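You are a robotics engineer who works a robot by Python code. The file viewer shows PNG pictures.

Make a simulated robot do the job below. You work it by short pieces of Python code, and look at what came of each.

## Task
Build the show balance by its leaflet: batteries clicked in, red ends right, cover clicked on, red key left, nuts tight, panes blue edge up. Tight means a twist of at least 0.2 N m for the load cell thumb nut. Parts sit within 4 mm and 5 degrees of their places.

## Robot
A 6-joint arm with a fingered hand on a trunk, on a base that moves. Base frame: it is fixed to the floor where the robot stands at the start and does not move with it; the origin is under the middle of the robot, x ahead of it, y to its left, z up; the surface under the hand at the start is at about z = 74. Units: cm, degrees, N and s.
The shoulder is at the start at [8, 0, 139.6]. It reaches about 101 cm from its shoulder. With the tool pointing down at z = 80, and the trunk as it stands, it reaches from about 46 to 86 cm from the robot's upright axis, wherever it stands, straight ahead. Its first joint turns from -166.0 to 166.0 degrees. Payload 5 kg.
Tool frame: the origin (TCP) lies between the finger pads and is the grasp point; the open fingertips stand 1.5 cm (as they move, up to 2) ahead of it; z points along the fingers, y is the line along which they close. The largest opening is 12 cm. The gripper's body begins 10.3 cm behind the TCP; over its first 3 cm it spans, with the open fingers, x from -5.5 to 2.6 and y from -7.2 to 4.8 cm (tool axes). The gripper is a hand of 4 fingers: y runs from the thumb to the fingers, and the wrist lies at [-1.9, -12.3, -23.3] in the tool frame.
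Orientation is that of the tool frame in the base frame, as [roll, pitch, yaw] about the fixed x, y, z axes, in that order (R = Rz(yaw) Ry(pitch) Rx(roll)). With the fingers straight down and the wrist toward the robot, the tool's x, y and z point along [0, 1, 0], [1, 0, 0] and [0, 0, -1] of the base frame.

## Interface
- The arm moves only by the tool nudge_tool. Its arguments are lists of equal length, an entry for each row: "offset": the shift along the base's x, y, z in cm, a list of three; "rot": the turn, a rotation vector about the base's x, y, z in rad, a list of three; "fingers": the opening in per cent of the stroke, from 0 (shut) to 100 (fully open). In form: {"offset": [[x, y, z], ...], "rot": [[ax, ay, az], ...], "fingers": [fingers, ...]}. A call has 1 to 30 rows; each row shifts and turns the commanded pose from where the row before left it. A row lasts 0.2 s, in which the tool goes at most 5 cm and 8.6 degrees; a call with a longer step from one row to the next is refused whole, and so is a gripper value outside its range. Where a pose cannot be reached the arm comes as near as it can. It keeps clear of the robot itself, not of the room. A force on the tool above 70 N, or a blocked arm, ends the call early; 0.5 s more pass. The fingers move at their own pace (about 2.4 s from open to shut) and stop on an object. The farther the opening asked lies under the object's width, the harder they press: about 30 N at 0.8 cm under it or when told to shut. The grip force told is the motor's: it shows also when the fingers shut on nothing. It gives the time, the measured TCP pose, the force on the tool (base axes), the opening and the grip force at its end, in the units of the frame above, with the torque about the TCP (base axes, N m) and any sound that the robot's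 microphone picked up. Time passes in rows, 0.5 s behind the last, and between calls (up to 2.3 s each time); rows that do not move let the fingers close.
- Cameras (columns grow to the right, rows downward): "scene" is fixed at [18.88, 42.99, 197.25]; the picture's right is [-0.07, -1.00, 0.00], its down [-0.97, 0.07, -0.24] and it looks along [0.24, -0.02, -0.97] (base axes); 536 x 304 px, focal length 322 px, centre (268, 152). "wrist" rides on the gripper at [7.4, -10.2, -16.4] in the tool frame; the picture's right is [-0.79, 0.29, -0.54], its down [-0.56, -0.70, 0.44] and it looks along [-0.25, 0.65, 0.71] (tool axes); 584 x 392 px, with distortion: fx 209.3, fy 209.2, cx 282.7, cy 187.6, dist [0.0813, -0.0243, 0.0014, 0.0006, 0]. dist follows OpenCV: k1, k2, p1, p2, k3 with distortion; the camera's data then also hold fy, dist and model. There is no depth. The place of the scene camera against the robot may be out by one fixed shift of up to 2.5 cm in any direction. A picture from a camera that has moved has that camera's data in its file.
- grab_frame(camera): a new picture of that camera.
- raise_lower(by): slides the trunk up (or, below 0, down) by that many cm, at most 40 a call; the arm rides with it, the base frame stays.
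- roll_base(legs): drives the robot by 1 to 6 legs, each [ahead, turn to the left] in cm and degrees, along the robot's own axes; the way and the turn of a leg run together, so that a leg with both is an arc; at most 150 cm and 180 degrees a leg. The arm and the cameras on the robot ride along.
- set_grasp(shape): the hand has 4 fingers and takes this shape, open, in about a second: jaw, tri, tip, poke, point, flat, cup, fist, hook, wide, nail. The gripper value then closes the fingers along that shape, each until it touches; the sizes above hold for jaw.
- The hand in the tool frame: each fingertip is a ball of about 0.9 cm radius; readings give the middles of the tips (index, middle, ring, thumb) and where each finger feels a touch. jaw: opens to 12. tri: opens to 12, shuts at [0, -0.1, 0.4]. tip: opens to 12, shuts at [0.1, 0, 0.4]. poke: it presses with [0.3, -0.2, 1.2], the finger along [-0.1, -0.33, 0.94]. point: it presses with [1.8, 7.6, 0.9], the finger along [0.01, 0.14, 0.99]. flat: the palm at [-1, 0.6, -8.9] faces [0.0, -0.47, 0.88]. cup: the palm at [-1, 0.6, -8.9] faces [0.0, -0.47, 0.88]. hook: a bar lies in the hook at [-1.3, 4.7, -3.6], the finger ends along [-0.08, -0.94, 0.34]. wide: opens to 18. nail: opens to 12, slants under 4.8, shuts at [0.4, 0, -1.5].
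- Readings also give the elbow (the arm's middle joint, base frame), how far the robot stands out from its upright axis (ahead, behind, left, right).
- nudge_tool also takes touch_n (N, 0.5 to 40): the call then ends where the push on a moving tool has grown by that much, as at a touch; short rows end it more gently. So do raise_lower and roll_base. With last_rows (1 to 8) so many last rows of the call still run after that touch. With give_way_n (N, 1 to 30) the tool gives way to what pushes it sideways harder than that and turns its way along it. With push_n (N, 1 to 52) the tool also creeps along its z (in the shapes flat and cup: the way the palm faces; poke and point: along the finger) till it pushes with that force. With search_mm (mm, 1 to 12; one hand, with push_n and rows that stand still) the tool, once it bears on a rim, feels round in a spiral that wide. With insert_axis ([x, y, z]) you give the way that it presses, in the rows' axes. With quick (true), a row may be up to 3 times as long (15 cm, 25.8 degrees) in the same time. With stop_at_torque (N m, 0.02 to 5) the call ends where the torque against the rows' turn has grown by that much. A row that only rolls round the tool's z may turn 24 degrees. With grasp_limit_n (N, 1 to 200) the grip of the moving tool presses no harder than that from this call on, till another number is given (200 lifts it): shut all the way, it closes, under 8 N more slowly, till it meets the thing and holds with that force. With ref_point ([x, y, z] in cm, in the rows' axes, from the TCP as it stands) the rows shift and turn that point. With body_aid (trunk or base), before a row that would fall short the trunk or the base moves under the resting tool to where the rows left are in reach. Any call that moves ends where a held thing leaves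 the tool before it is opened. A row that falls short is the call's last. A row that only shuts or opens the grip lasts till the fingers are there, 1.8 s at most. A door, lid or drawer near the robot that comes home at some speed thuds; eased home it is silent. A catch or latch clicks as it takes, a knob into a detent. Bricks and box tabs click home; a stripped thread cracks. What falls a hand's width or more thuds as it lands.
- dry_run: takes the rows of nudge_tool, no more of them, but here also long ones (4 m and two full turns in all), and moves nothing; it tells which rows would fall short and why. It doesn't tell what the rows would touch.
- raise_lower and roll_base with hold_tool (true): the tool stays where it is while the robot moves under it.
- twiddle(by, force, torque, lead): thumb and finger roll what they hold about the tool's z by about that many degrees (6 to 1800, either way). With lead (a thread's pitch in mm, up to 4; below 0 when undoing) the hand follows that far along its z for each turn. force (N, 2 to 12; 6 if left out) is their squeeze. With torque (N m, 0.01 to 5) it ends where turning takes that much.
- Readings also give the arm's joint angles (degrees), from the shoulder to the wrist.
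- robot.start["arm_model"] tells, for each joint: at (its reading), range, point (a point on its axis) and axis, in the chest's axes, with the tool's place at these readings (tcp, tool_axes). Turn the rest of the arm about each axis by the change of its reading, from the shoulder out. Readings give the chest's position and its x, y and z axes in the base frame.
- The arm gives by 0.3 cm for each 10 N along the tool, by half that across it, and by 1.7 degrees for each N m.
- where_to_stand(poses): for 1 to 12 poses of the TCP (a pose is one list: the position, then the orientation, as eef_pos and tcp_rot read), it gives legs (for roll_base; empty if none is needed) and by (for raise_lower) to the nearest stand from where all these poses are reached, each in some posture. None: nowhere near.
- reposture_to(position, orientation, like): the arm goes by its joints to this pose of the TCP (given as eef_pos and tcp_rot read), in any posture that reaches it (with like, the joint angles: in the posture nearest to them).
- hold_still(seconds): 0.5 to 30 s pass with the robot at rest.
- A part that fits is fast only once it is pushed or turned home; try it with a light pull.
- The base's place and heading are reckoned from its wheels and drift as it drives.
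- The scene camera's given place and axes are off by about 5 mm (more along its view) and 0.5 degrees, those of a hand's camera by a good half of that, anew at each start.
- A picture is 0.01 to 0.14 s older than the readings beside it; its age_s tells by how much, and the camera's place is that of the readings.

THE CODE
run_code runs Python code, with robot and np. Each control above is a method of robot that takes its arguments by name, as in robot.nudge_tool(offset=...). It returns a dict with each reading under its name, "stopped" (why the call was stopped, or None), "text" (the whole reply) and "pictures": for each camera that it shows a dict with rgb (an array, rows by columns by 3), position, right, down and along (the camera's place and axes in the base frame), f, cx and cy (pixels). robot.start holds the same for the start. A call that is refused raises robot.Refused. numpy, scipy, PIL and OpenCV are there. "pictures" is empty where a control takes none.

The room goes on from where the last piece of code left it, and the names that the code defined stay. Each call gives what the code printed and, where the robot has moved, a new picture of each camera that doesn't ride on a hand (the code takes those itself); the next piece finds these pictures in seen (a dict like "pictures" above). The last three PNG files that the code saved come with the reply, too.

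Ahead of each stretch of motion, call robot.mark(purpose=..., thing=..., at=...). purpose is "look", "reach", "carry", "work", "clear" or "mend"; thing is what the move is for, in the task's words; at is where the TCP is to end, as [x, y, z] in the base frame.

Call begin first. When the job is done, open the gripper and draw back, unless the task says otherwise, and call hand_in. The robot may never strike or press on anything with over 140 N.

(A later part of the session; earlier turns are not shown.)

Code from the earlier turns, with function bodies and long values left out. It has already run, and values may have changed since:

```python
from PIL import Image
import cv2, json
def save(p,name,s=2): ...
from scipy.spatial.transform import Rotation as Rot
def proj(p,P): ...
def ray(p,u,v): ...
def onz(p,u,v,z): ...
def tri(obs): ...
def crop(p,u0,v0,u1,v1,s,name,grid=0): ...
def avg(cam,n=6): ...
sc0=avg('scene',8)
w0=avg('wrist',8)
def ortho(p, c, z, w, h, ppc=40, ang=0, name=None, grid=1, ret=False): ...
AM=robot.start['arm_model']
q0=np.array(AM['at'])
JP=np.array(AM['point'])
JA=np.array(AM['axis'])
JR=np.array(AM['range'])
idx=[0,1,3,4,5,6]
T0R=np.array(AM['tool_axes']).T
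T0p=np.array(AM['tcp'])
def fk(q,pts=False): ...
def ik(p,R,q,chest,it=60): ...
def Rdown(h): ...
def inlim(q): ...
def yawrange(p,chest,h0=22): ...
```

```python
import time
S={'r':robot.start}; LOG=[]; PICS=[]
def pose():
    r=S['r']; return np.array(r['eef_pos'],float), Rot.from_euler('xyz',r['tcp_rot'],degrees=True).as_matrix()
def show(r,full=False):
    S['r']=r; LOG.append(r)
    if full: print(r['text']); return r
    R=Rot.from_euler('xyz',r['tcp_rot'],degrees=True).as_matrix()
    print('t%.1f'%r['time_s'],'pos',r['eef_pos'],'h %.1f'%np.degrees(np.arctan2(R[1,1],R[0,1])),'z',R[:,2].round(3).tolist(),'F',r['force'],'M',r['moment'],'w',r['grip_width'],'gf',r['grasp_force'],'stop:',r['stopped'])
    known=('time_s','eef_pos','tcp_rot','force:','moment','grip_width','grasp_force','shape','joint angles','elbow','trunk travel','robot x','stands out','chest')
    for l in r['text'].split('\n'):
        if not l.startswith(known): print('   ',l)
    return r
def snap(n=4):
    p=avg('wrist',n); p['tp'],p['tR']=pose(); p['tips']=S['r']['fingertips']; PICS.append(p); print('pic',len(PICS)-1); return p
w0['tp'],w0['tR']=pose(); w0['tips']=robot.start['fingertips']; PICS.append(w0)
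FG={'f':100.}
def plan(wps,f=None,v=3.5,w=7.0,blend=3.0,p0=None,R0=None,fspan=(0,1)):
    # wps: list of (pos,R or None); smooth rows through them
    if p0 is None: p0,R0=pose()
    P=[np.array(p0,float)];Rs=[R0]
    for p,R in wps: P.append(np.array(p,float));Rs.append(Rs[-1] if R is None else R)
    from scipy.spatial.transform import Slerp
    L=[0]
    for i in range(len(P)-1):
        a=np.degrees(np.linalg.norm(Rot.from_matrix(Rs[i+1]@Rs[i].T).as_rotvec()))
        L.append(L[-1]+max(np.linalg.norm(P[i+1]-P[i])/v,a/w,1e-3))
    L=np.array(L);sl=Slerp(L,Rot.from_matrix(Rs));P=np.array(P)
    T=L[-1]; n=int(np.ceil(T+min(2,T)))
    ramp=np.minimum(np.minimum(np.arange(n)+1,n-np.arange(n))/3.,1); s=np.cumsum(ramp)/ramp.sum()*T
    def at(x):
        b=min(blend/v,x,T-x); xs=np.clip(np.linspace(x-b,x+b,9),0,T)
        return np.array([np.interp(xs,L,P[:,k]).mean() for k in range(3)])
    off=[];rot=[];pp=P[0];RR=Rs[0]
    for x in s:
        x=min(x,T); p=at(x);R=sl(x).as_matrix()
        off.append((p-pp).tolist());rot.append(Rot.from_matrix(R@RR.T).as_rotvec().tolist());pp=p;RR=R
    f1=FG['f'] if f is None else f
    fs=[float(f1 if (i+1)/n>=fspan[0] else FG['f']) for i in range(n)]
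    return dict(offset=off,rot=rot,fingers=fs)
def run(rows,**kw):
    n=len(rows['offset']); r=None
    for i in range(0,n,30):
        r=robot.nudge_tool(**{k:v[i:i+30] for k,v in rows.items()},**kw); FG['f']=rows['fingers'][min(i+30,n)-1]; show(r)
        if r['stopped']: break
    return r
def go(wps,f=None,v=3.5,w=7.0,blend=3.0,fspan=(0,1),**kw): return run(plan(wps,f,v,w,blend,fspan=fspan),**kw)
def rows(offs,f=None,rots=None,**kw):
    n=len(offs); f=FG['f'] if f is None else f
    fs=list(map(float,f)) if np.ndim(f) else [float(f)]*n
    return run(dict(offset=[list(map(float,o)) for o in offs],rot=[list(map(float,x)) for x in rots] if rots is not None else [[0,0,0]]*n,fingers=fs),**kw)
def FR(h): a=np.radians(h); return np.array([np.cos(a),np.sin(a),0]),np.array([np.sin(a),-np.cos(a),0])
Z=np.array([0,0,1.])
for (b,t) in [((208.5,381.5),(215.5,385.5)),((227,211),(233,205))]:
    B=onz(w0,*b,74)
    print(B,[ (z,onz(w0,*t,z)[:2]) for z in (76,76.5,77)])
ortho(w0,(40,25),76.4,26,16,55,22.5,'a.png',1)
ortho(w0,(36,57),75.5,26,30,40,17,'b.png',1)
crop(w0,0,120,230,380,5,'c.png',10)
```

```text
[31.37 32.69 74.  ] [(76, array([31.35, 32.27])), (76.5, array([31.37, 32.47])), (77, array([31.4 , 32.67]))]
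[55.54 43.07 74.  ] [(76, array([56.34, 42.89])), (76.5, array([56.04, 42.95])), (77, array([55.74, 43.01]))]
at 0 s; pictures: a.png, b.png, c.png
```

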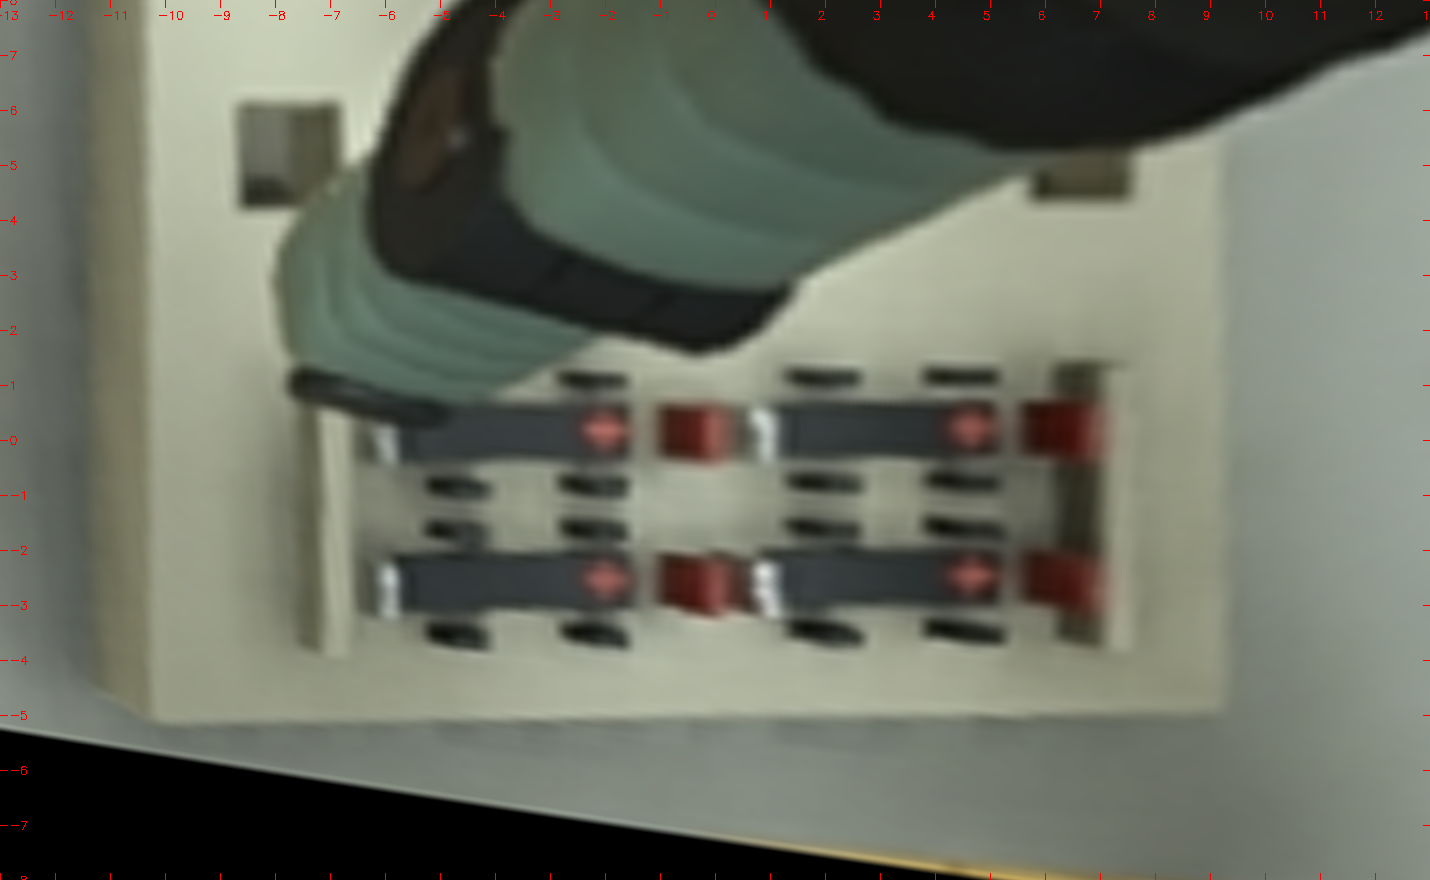

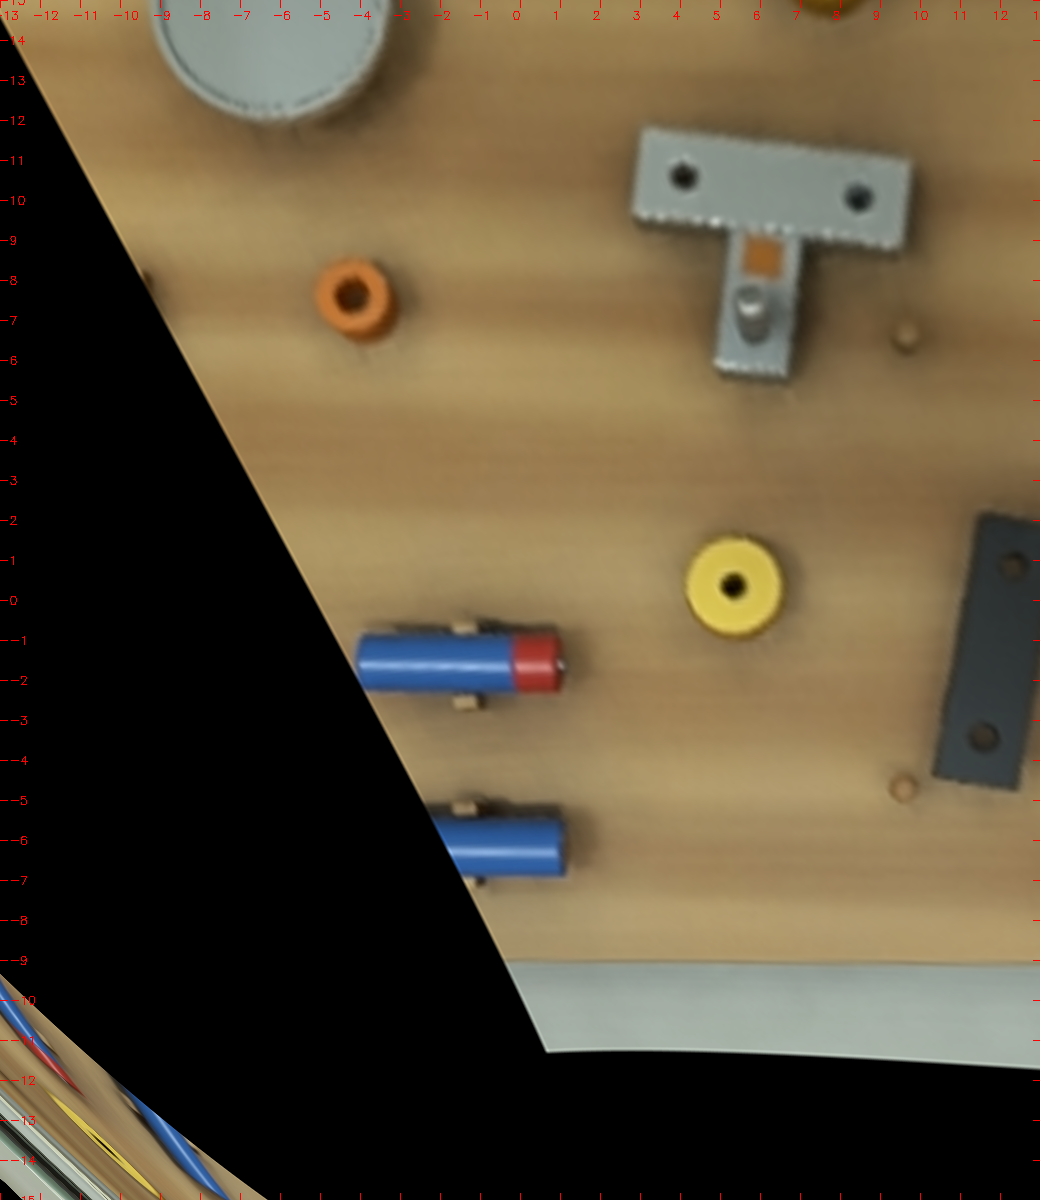

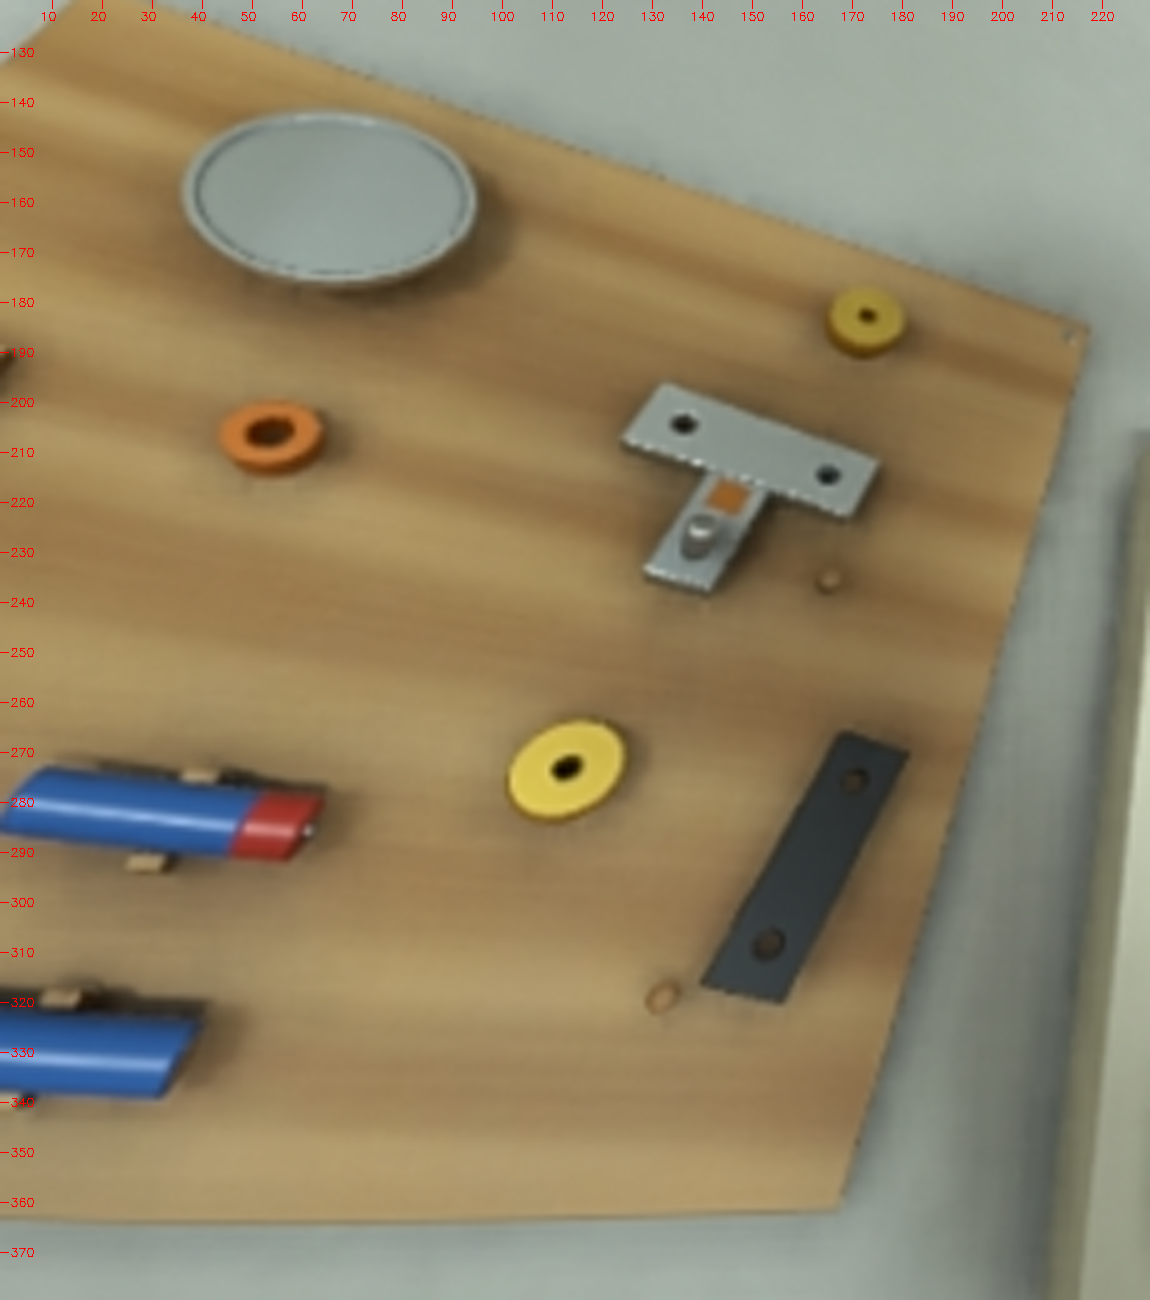

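```python
robot.mark(purpose='reach',thing='battery',at=[34.1,58.0,76.2])
show(robot.set_grasp(shape='tip'))
p=snap(); save(p,'a.png',2)
go([((34.1,58.0,85),Rdown(17))],f=30)
p=snap(); save(p,'b.png',3)
```

```text
t0.9 pos [43.38, 40.49, 98.28] h -0.0 z [-0.0, 0.002, -1.0] F [0.4, -0.1, 0.4] M [0.01, -0.01, 0.01] w 11.61 gf 0.0 stop: None
    fingertips: [[-0.01, 6.37, 0.48], [-1.2, -0.43, -4.87], [-3.27, -0.81, -6.28], [0.07, -6.99, 0.17]]
pic 1
t3.2 pos [34.19, 58.08, 84.89] h 17.2 z [0.002, 0.001, -1.0] F [0.3, -0.1, -0.4] M [0.02, 0.0, 0.01] w 3.48 gf 0.0 stop: None
    fingertips: [[0.11, 2.6, 0.47], [-1.04, -0.42, -5.56], [-3.25, -0.82, -6.44], [-0.04, -2.86, 0.41]]
    joints allow a turn about the tool's z of: [60.0, -140.0]
pic 2
at 3 s; pictures: scene, a.png, b.png
```

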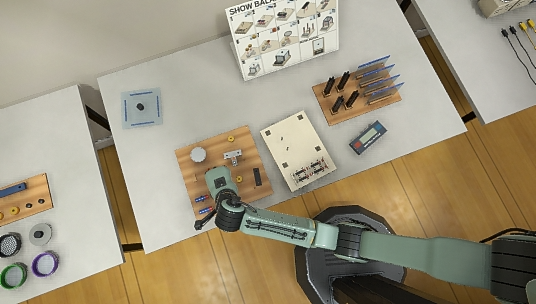

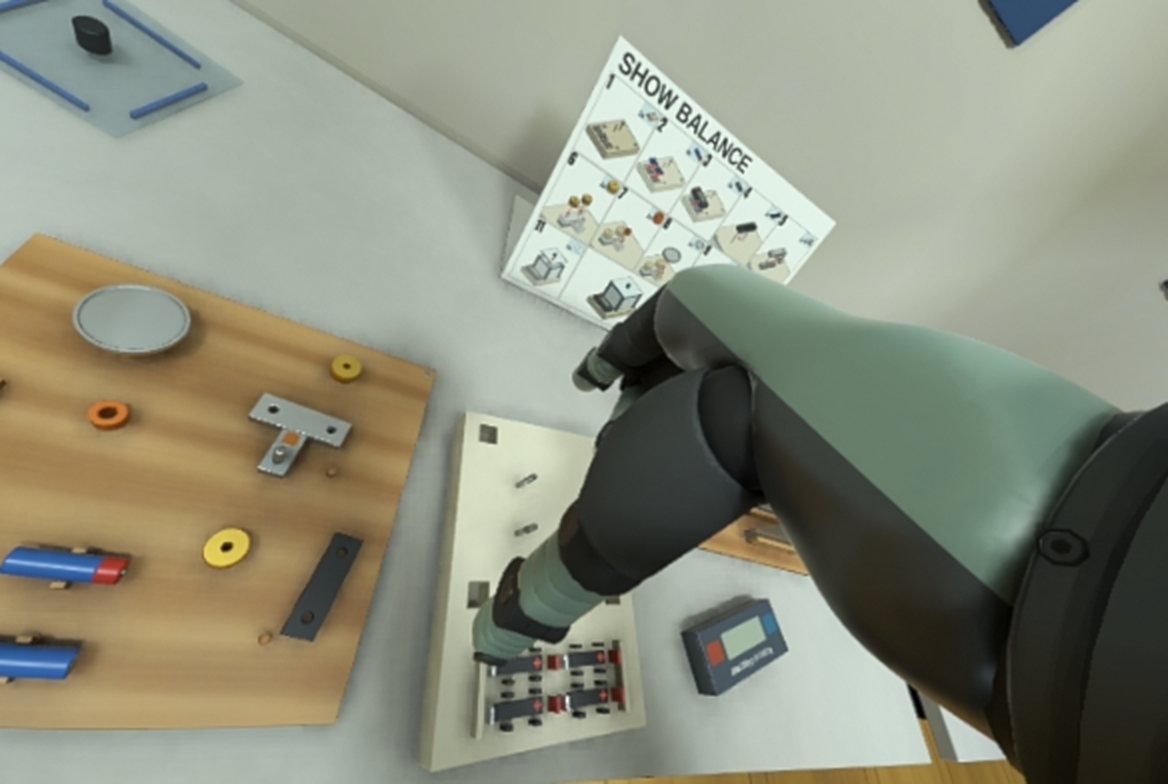

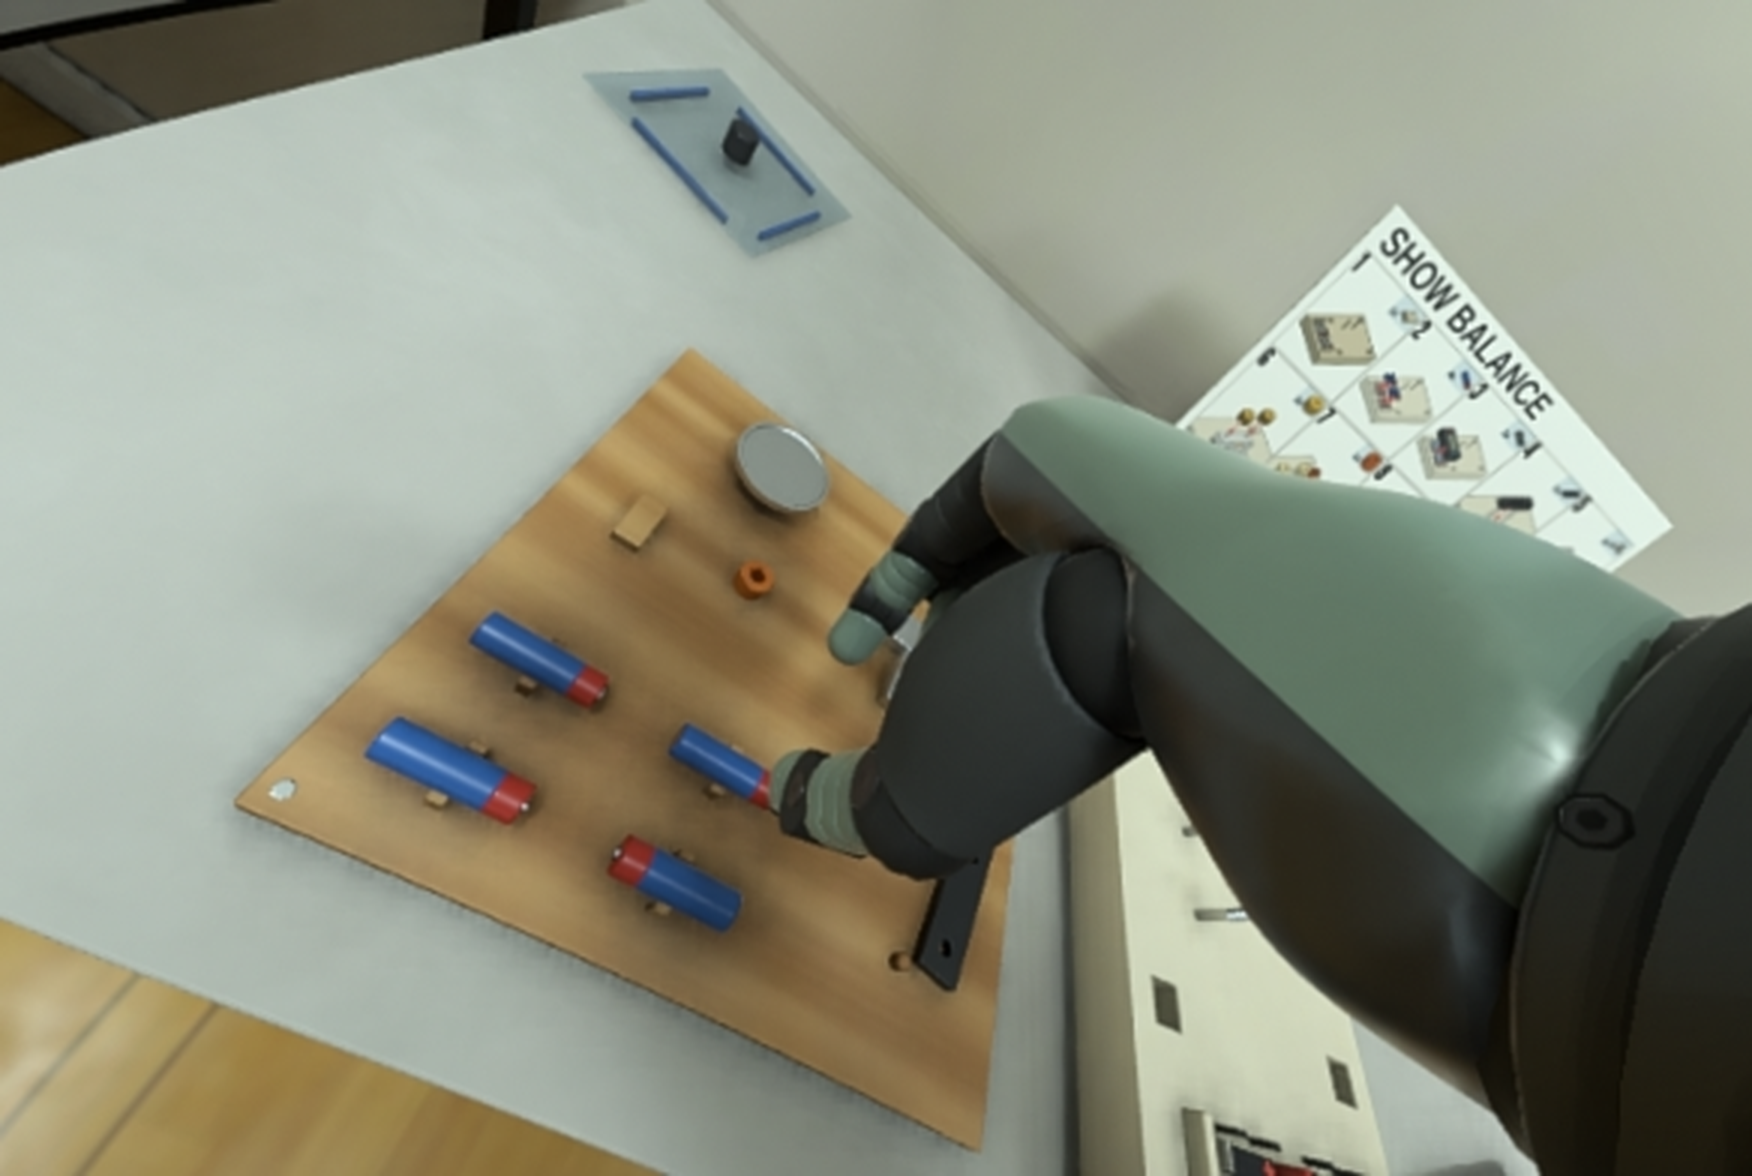

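```python
p2=PICS[2]
crop(p2,70,170,350,392,6,'a.png',10)
def side(ims,name): 
    h=max(i.shape[0] for i in ims); Image.fromarray(np.hstack([np.pad(i,((0,h-i.shape[0]),(0,4),(0,0))) for i in ims])).save(name)
side([ortho(q,(34,59),74.5,24,26,36,17) for q in (w0,p2)],'b.png')
sc1=avg('scene',8)
crop(sc1,250,60,410,200,9,'c.png',10)
for t in p2['tips']:
    print(proj(p2,p2['tp']+p2['tR']@np.array(t)))
```

```text
[284.59 211.58]
[328.26 221.74]
[357.66 237.71]
[269.09 260.42]
at 3 s; pictures: a.png, b.png, c.png
```

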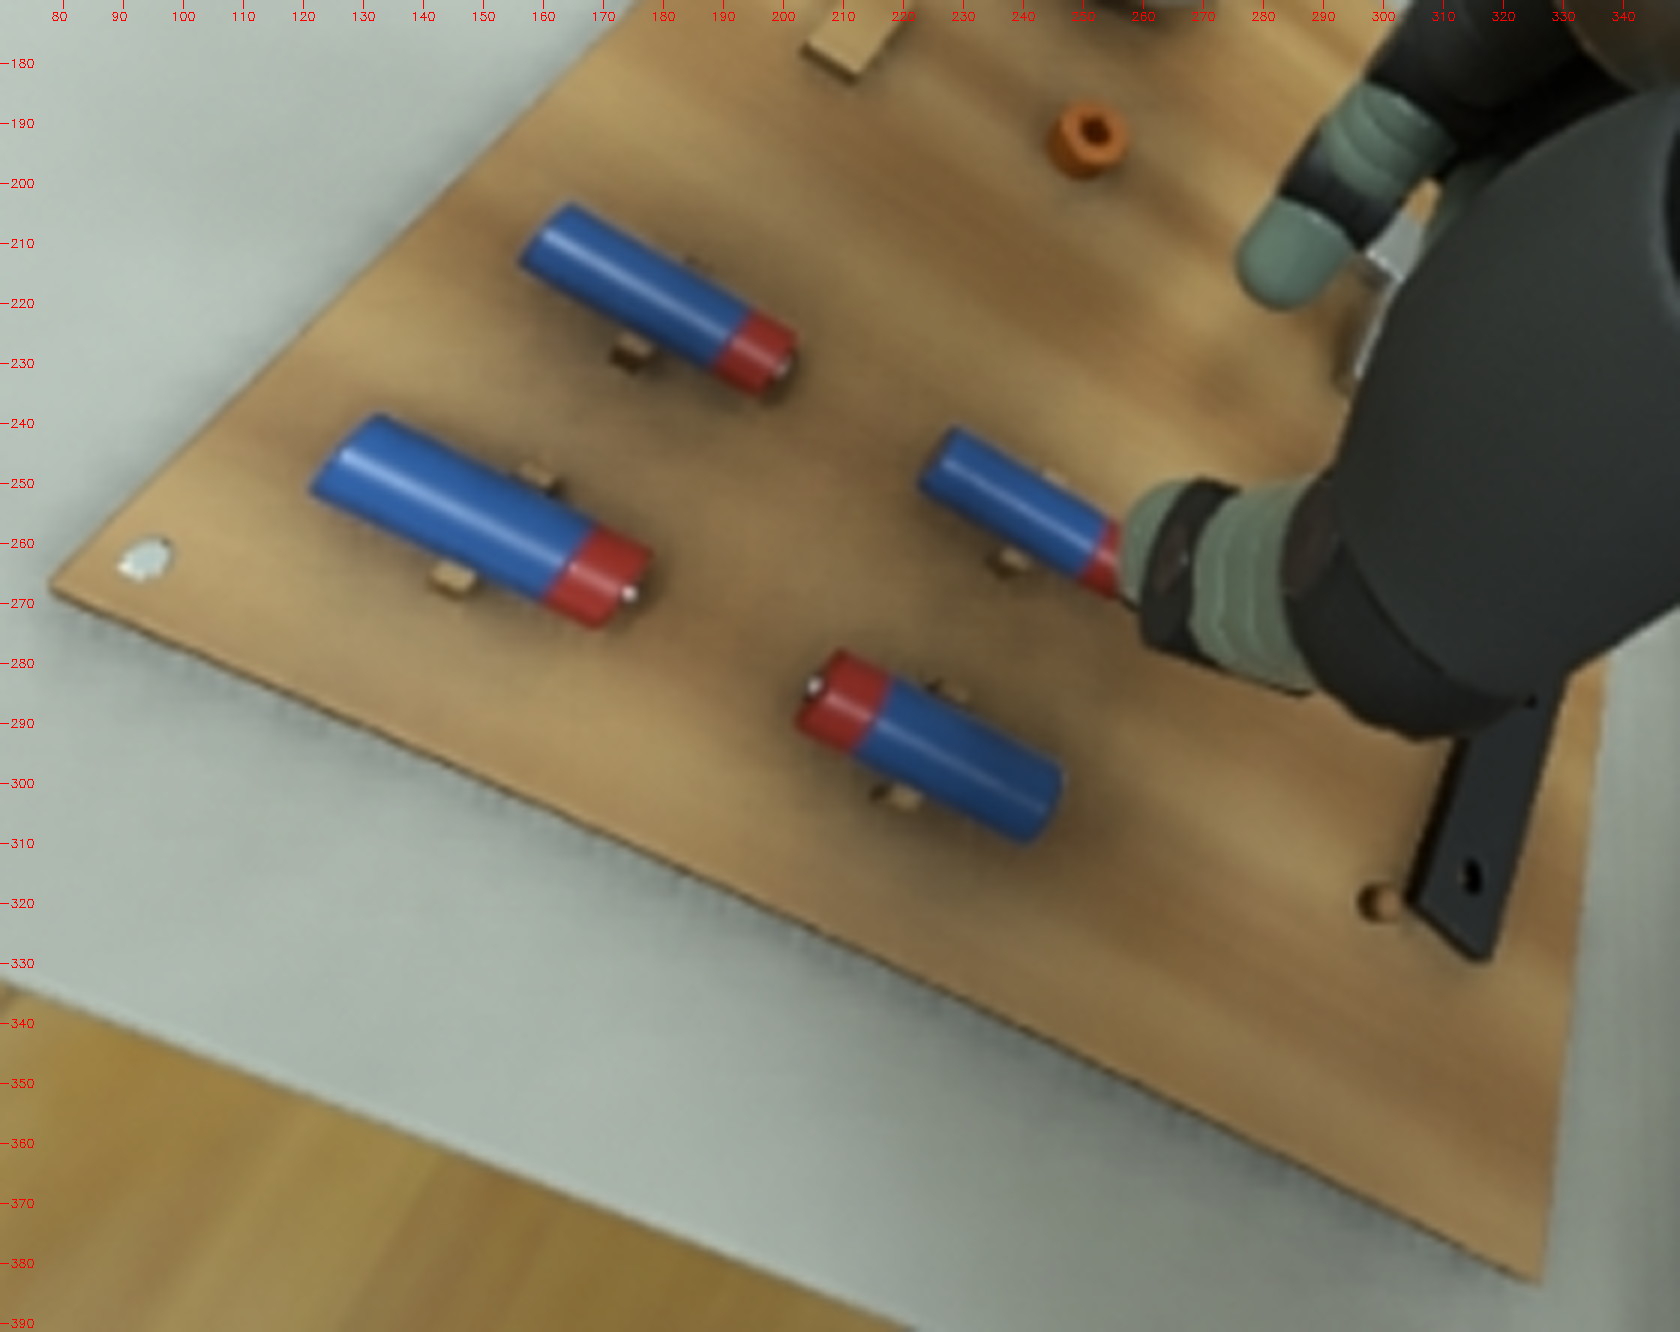

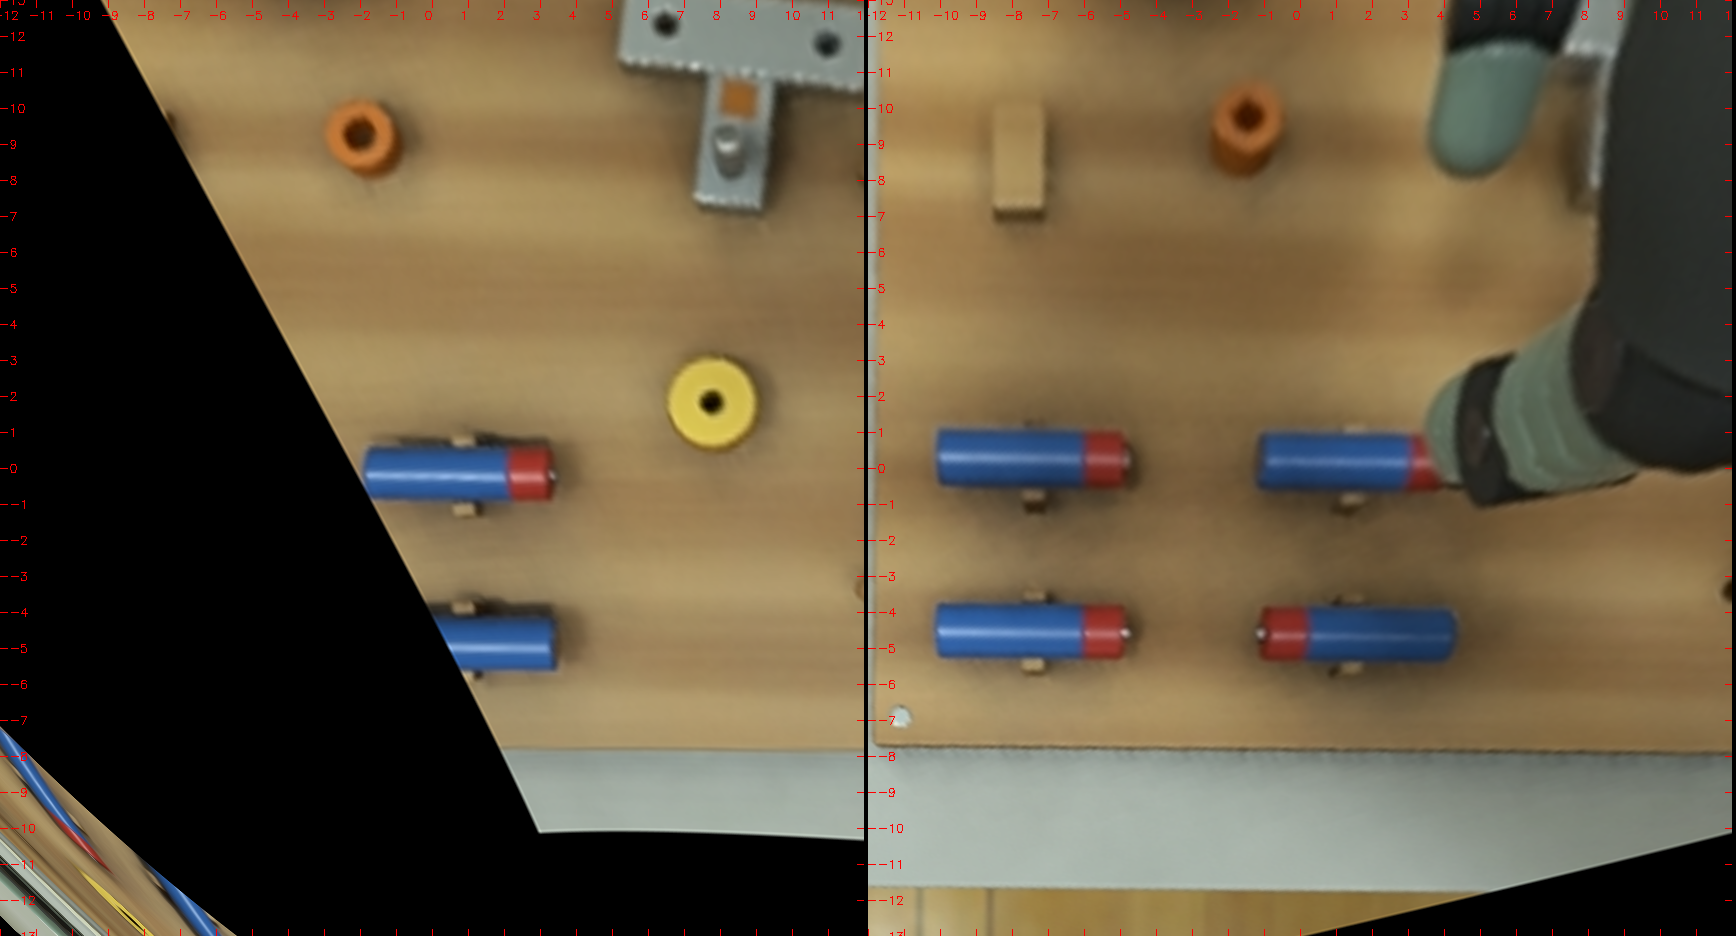

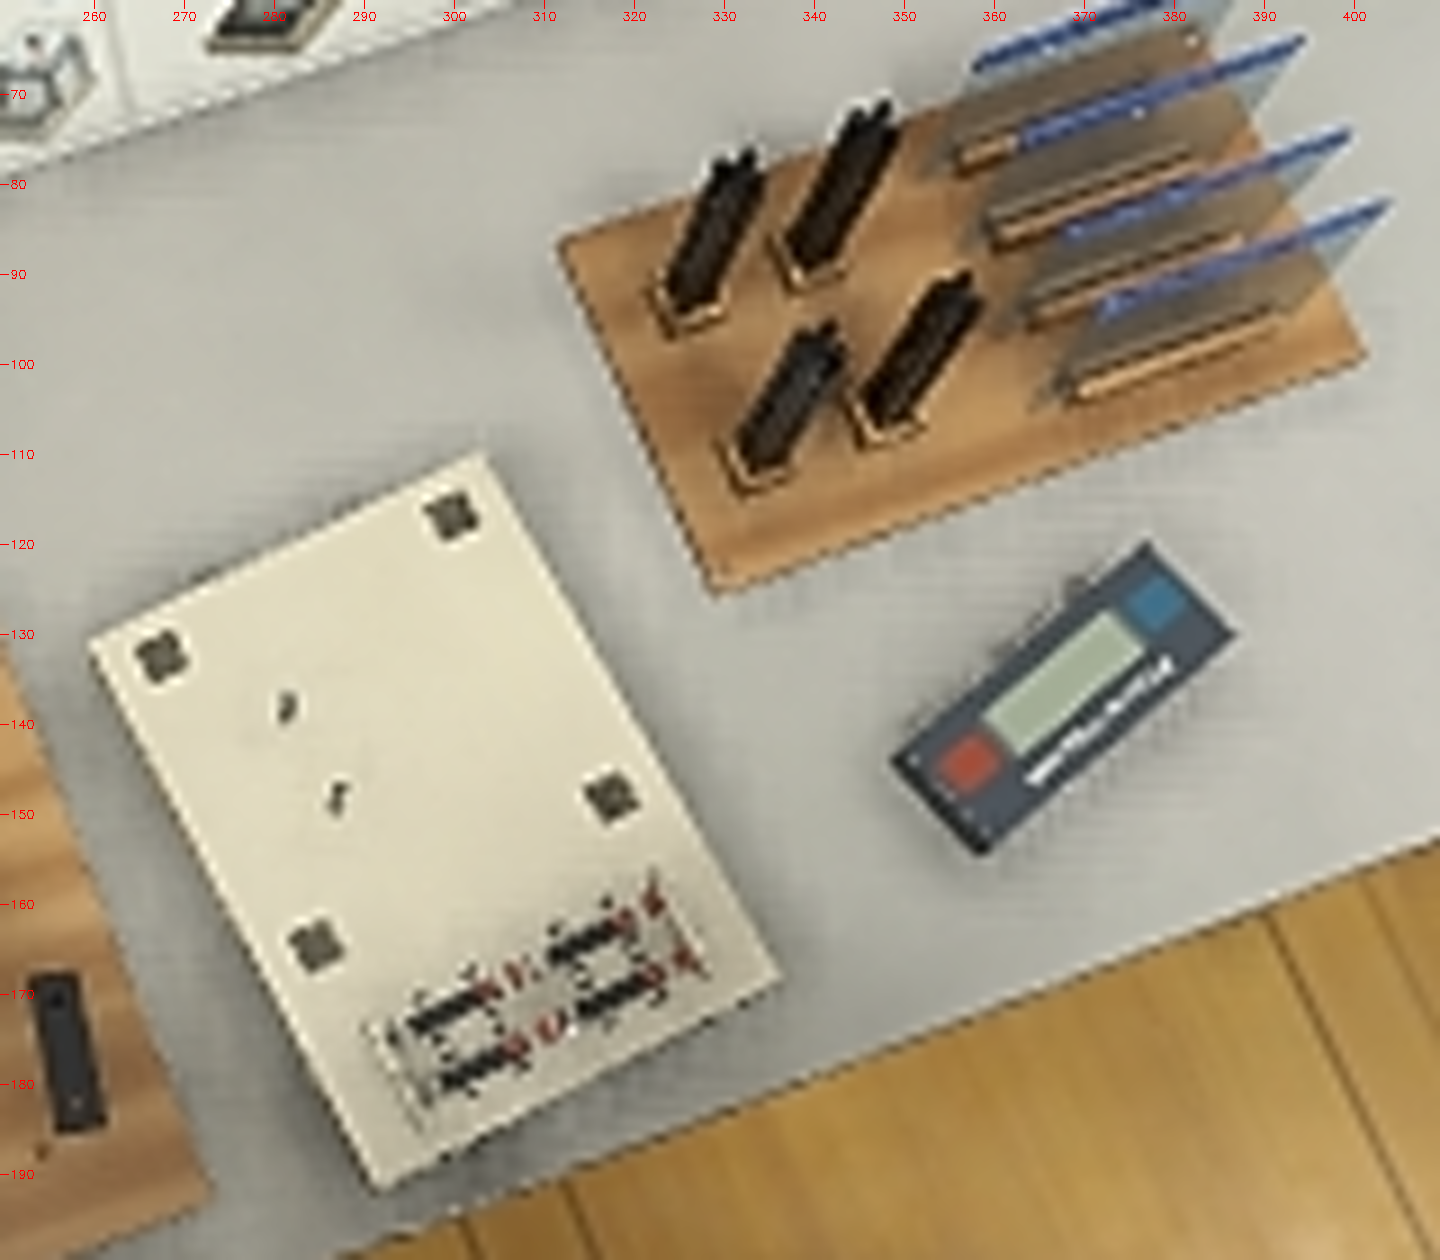

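```python
np.set_printoptions(precision=3,suppress=True)
for p in PICS:
    C=np.c_[p['right'],p['down'],p['along']]
    print(p['tR'].T@(p['position']-p['tp']), (p['tR'].T@C).T.ravel())
print(robot.grab_frame(camera='wrist')['text'])
print(S['r']['text'])
```

```text
[  7.318 -10.2   -16.287] [-0.788  0.289 -0.544 -0.561 -0.7    0.442 -0.253  0.653  0.713]
[  7.318 -10.21  -16.277] [-0.788  0.288 -0.544 -0.561 -0.7    0.442 -0.253  0.653  0.713]
[  7.364 -10.201 -16.438] [-0.79   0.285 -0.543 -0.558 -0.702  0.443 -0.255  0.653  0.714]
taken
time_s: 3.2
eef_pos: [34.19, 58.08, 84.89]
tcp_rot: [179.9, 0.0, 107.2]
force: [0.3, -0.1, -0.4]
moment: [0.02, 0.0, 0.01]
grip_width: 3.48
grasp_force: 0.0
shape: tip
fingertips: [[0.11, 2.6, 0.47], [-1.04, -0.42, -5.56], [-3.25, -0.82, -6.44], [-0.04, -2.86, 0.41]]
joint angles: [-74.2, 24.8, 0.0, 78.3, -30.8, -82.1, 55.6]
elbow: [13.84, 19.86, 104.54]
joints allow a turn about the tool's z of: [60.0, -140.0]
trunk travel left (down, up): [-67.5, 16.5]
robot x, y, heading: [0.11, 0.06, 0.2]
stands out: [39.7, 29.6, 63.3, 33.8]
chest position: [-0.14, -0.08, 139.6]
chest axes: [[1.0, 0.0, 0.0], [0.0, 1.0, -0.0002], [0.0, 0.0002, 1.0]]
at 3 s; pictures: none, as the robot has not moved
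```

```python
p2=snap(12)
side([ortho(q,(34.04,57.92),75.0,8,5,110,17,grid=.5) for q in (w0,p2)],'a.png')
crop(p2,150,195,270,285,13,'b.png',5)
crop(p2,345,300,470,392,12,'c.png',5)
```

```text
pic 3
at 3 s; pictures: a.png, b.png, c.png
```

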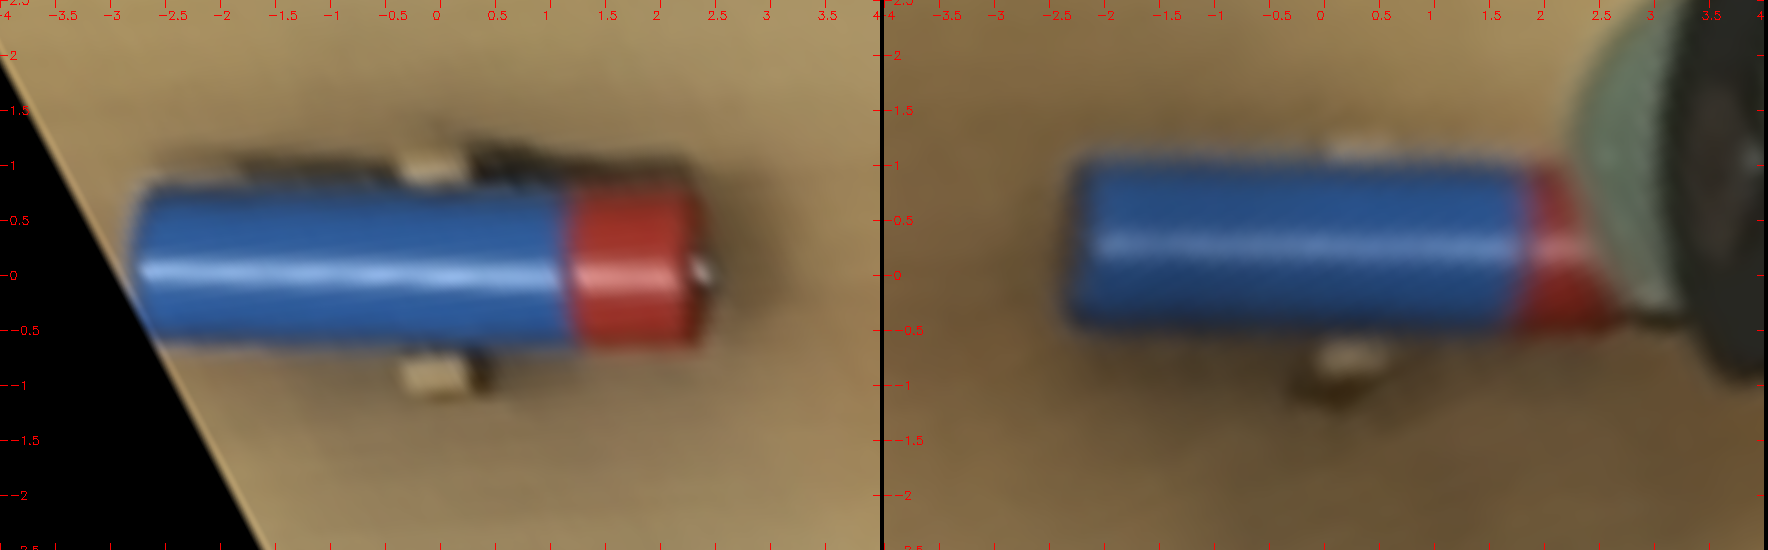

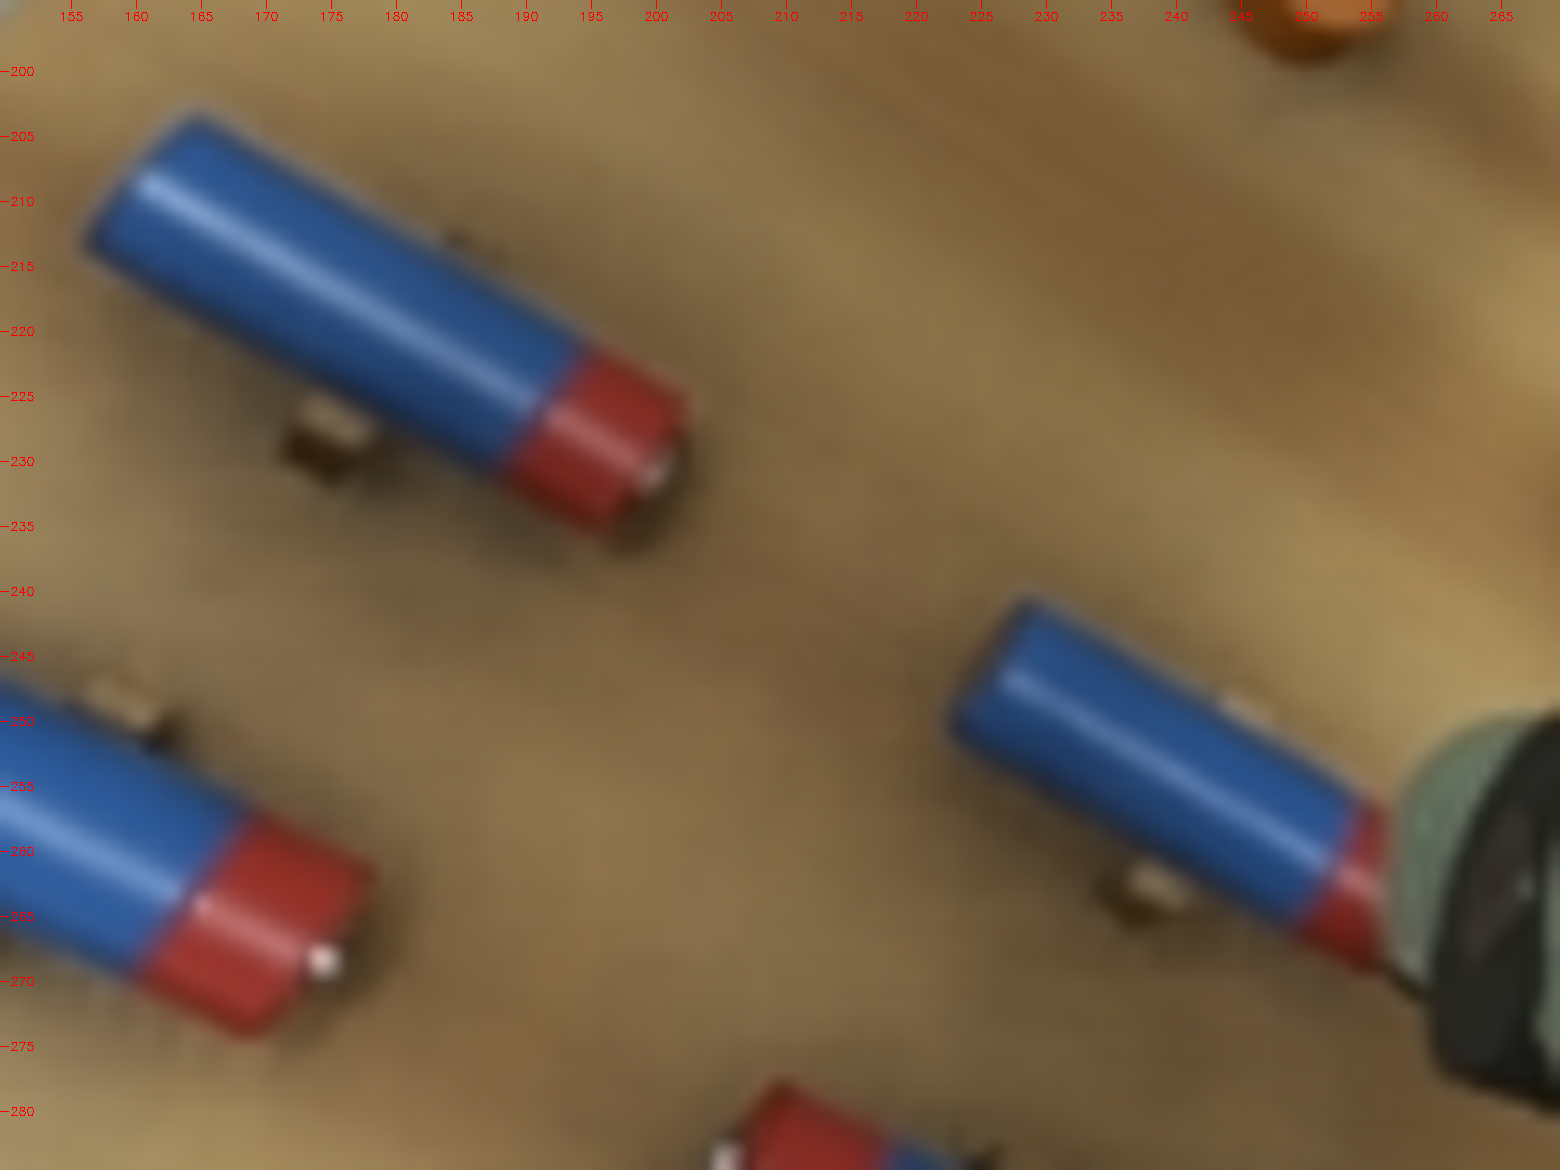

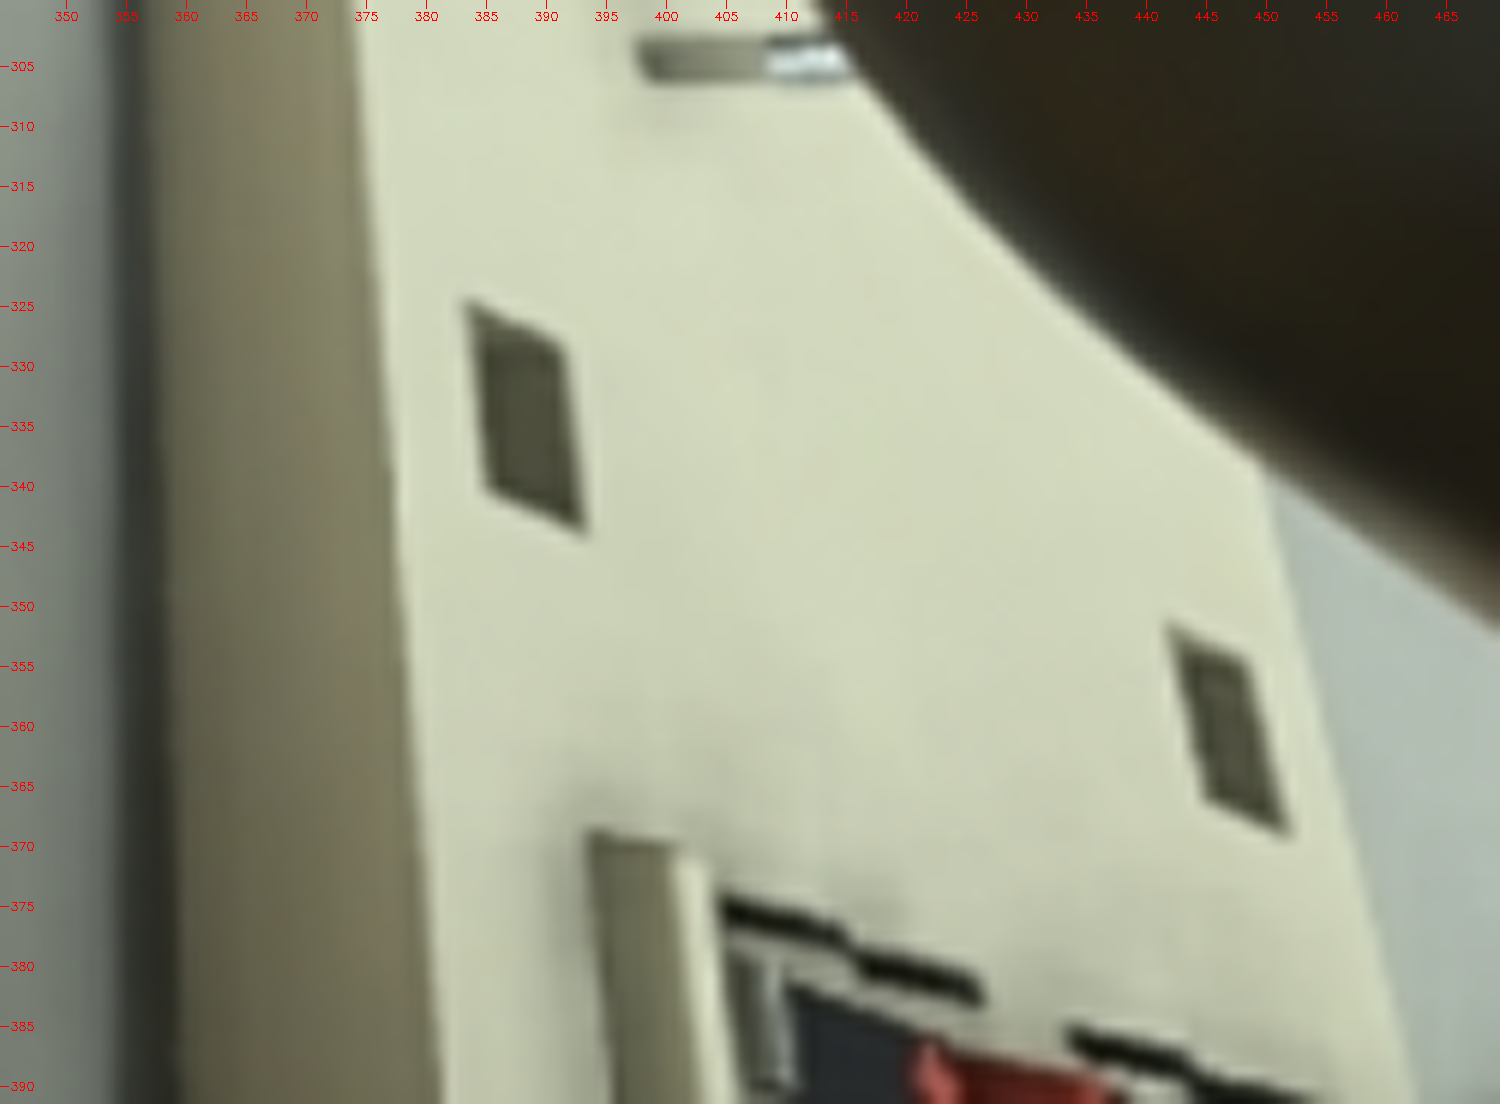

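```python
F17,R17=FR(16.6)
B1=np.array([34.04,57.92,0]); g=B1+1.15*R17
robot.mark(purpose='reach',thing='battery',at=[g[0],g[1],76.3])
go([((g[0],g[1],80),Rdown(16.6)),((g[0],g[1],77.2),None)],f=22,v=2.5)
p=snap(); 
rows([[0,0,-0.2]]*8,touch_n=2.5)
p=snap(); crop(p,190,170,340,290,10,'a.png',5)
```

```text
t4.9 pos [34.28, 56.73, 77.16] h 16.5 z [-0.0, -0.006, -1.0] F [-0.4, 0.4, 0.1] M [0.01, 0.03, 0.0] w 2.89 gf 0.0 stop: None
    fingertips: [[0.04, 2.18, 0.4], [-1.09, -0.38, -5.55], [-3.25, -0.82, -6.44], [-0.03, -2.42, 0.32]]
    joints allow a turn about the tool's z of: [50.0, -130.0]
pic 4
t6.8 pos [34.35, 56.78, 76.3] h 16.5 z [-0.0, -0.006, -1.0] F [0.7, -1.9, 0.6] M [0.0, 0.03, 0.0] w 2.47 gf 11.7 stop: stopped in row 7: the force on the tool changed by as much as was asked; the commanded pose now lies on the row's line, as far along as the tool got
    fingertips: [[0.22, 1.49, 0.35], [-1.11, -0.57, -5.9], [-3.32, -0.8, -6.88], [-0.02, -1.42, 0.07]]
    touch: [[0.54, 0.92, 0.29], -, -, [0.28, -0.75, 0.29]]
    joints allow a turn about the tool's z of: [40.0, -120.0]
    stopped in row 7: the force on the tool changed by as much as was asked; the commanded pose now lies on the row's line, as far along as the tool got
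pic 5
at 7 s; pictures: scene, a.png
```

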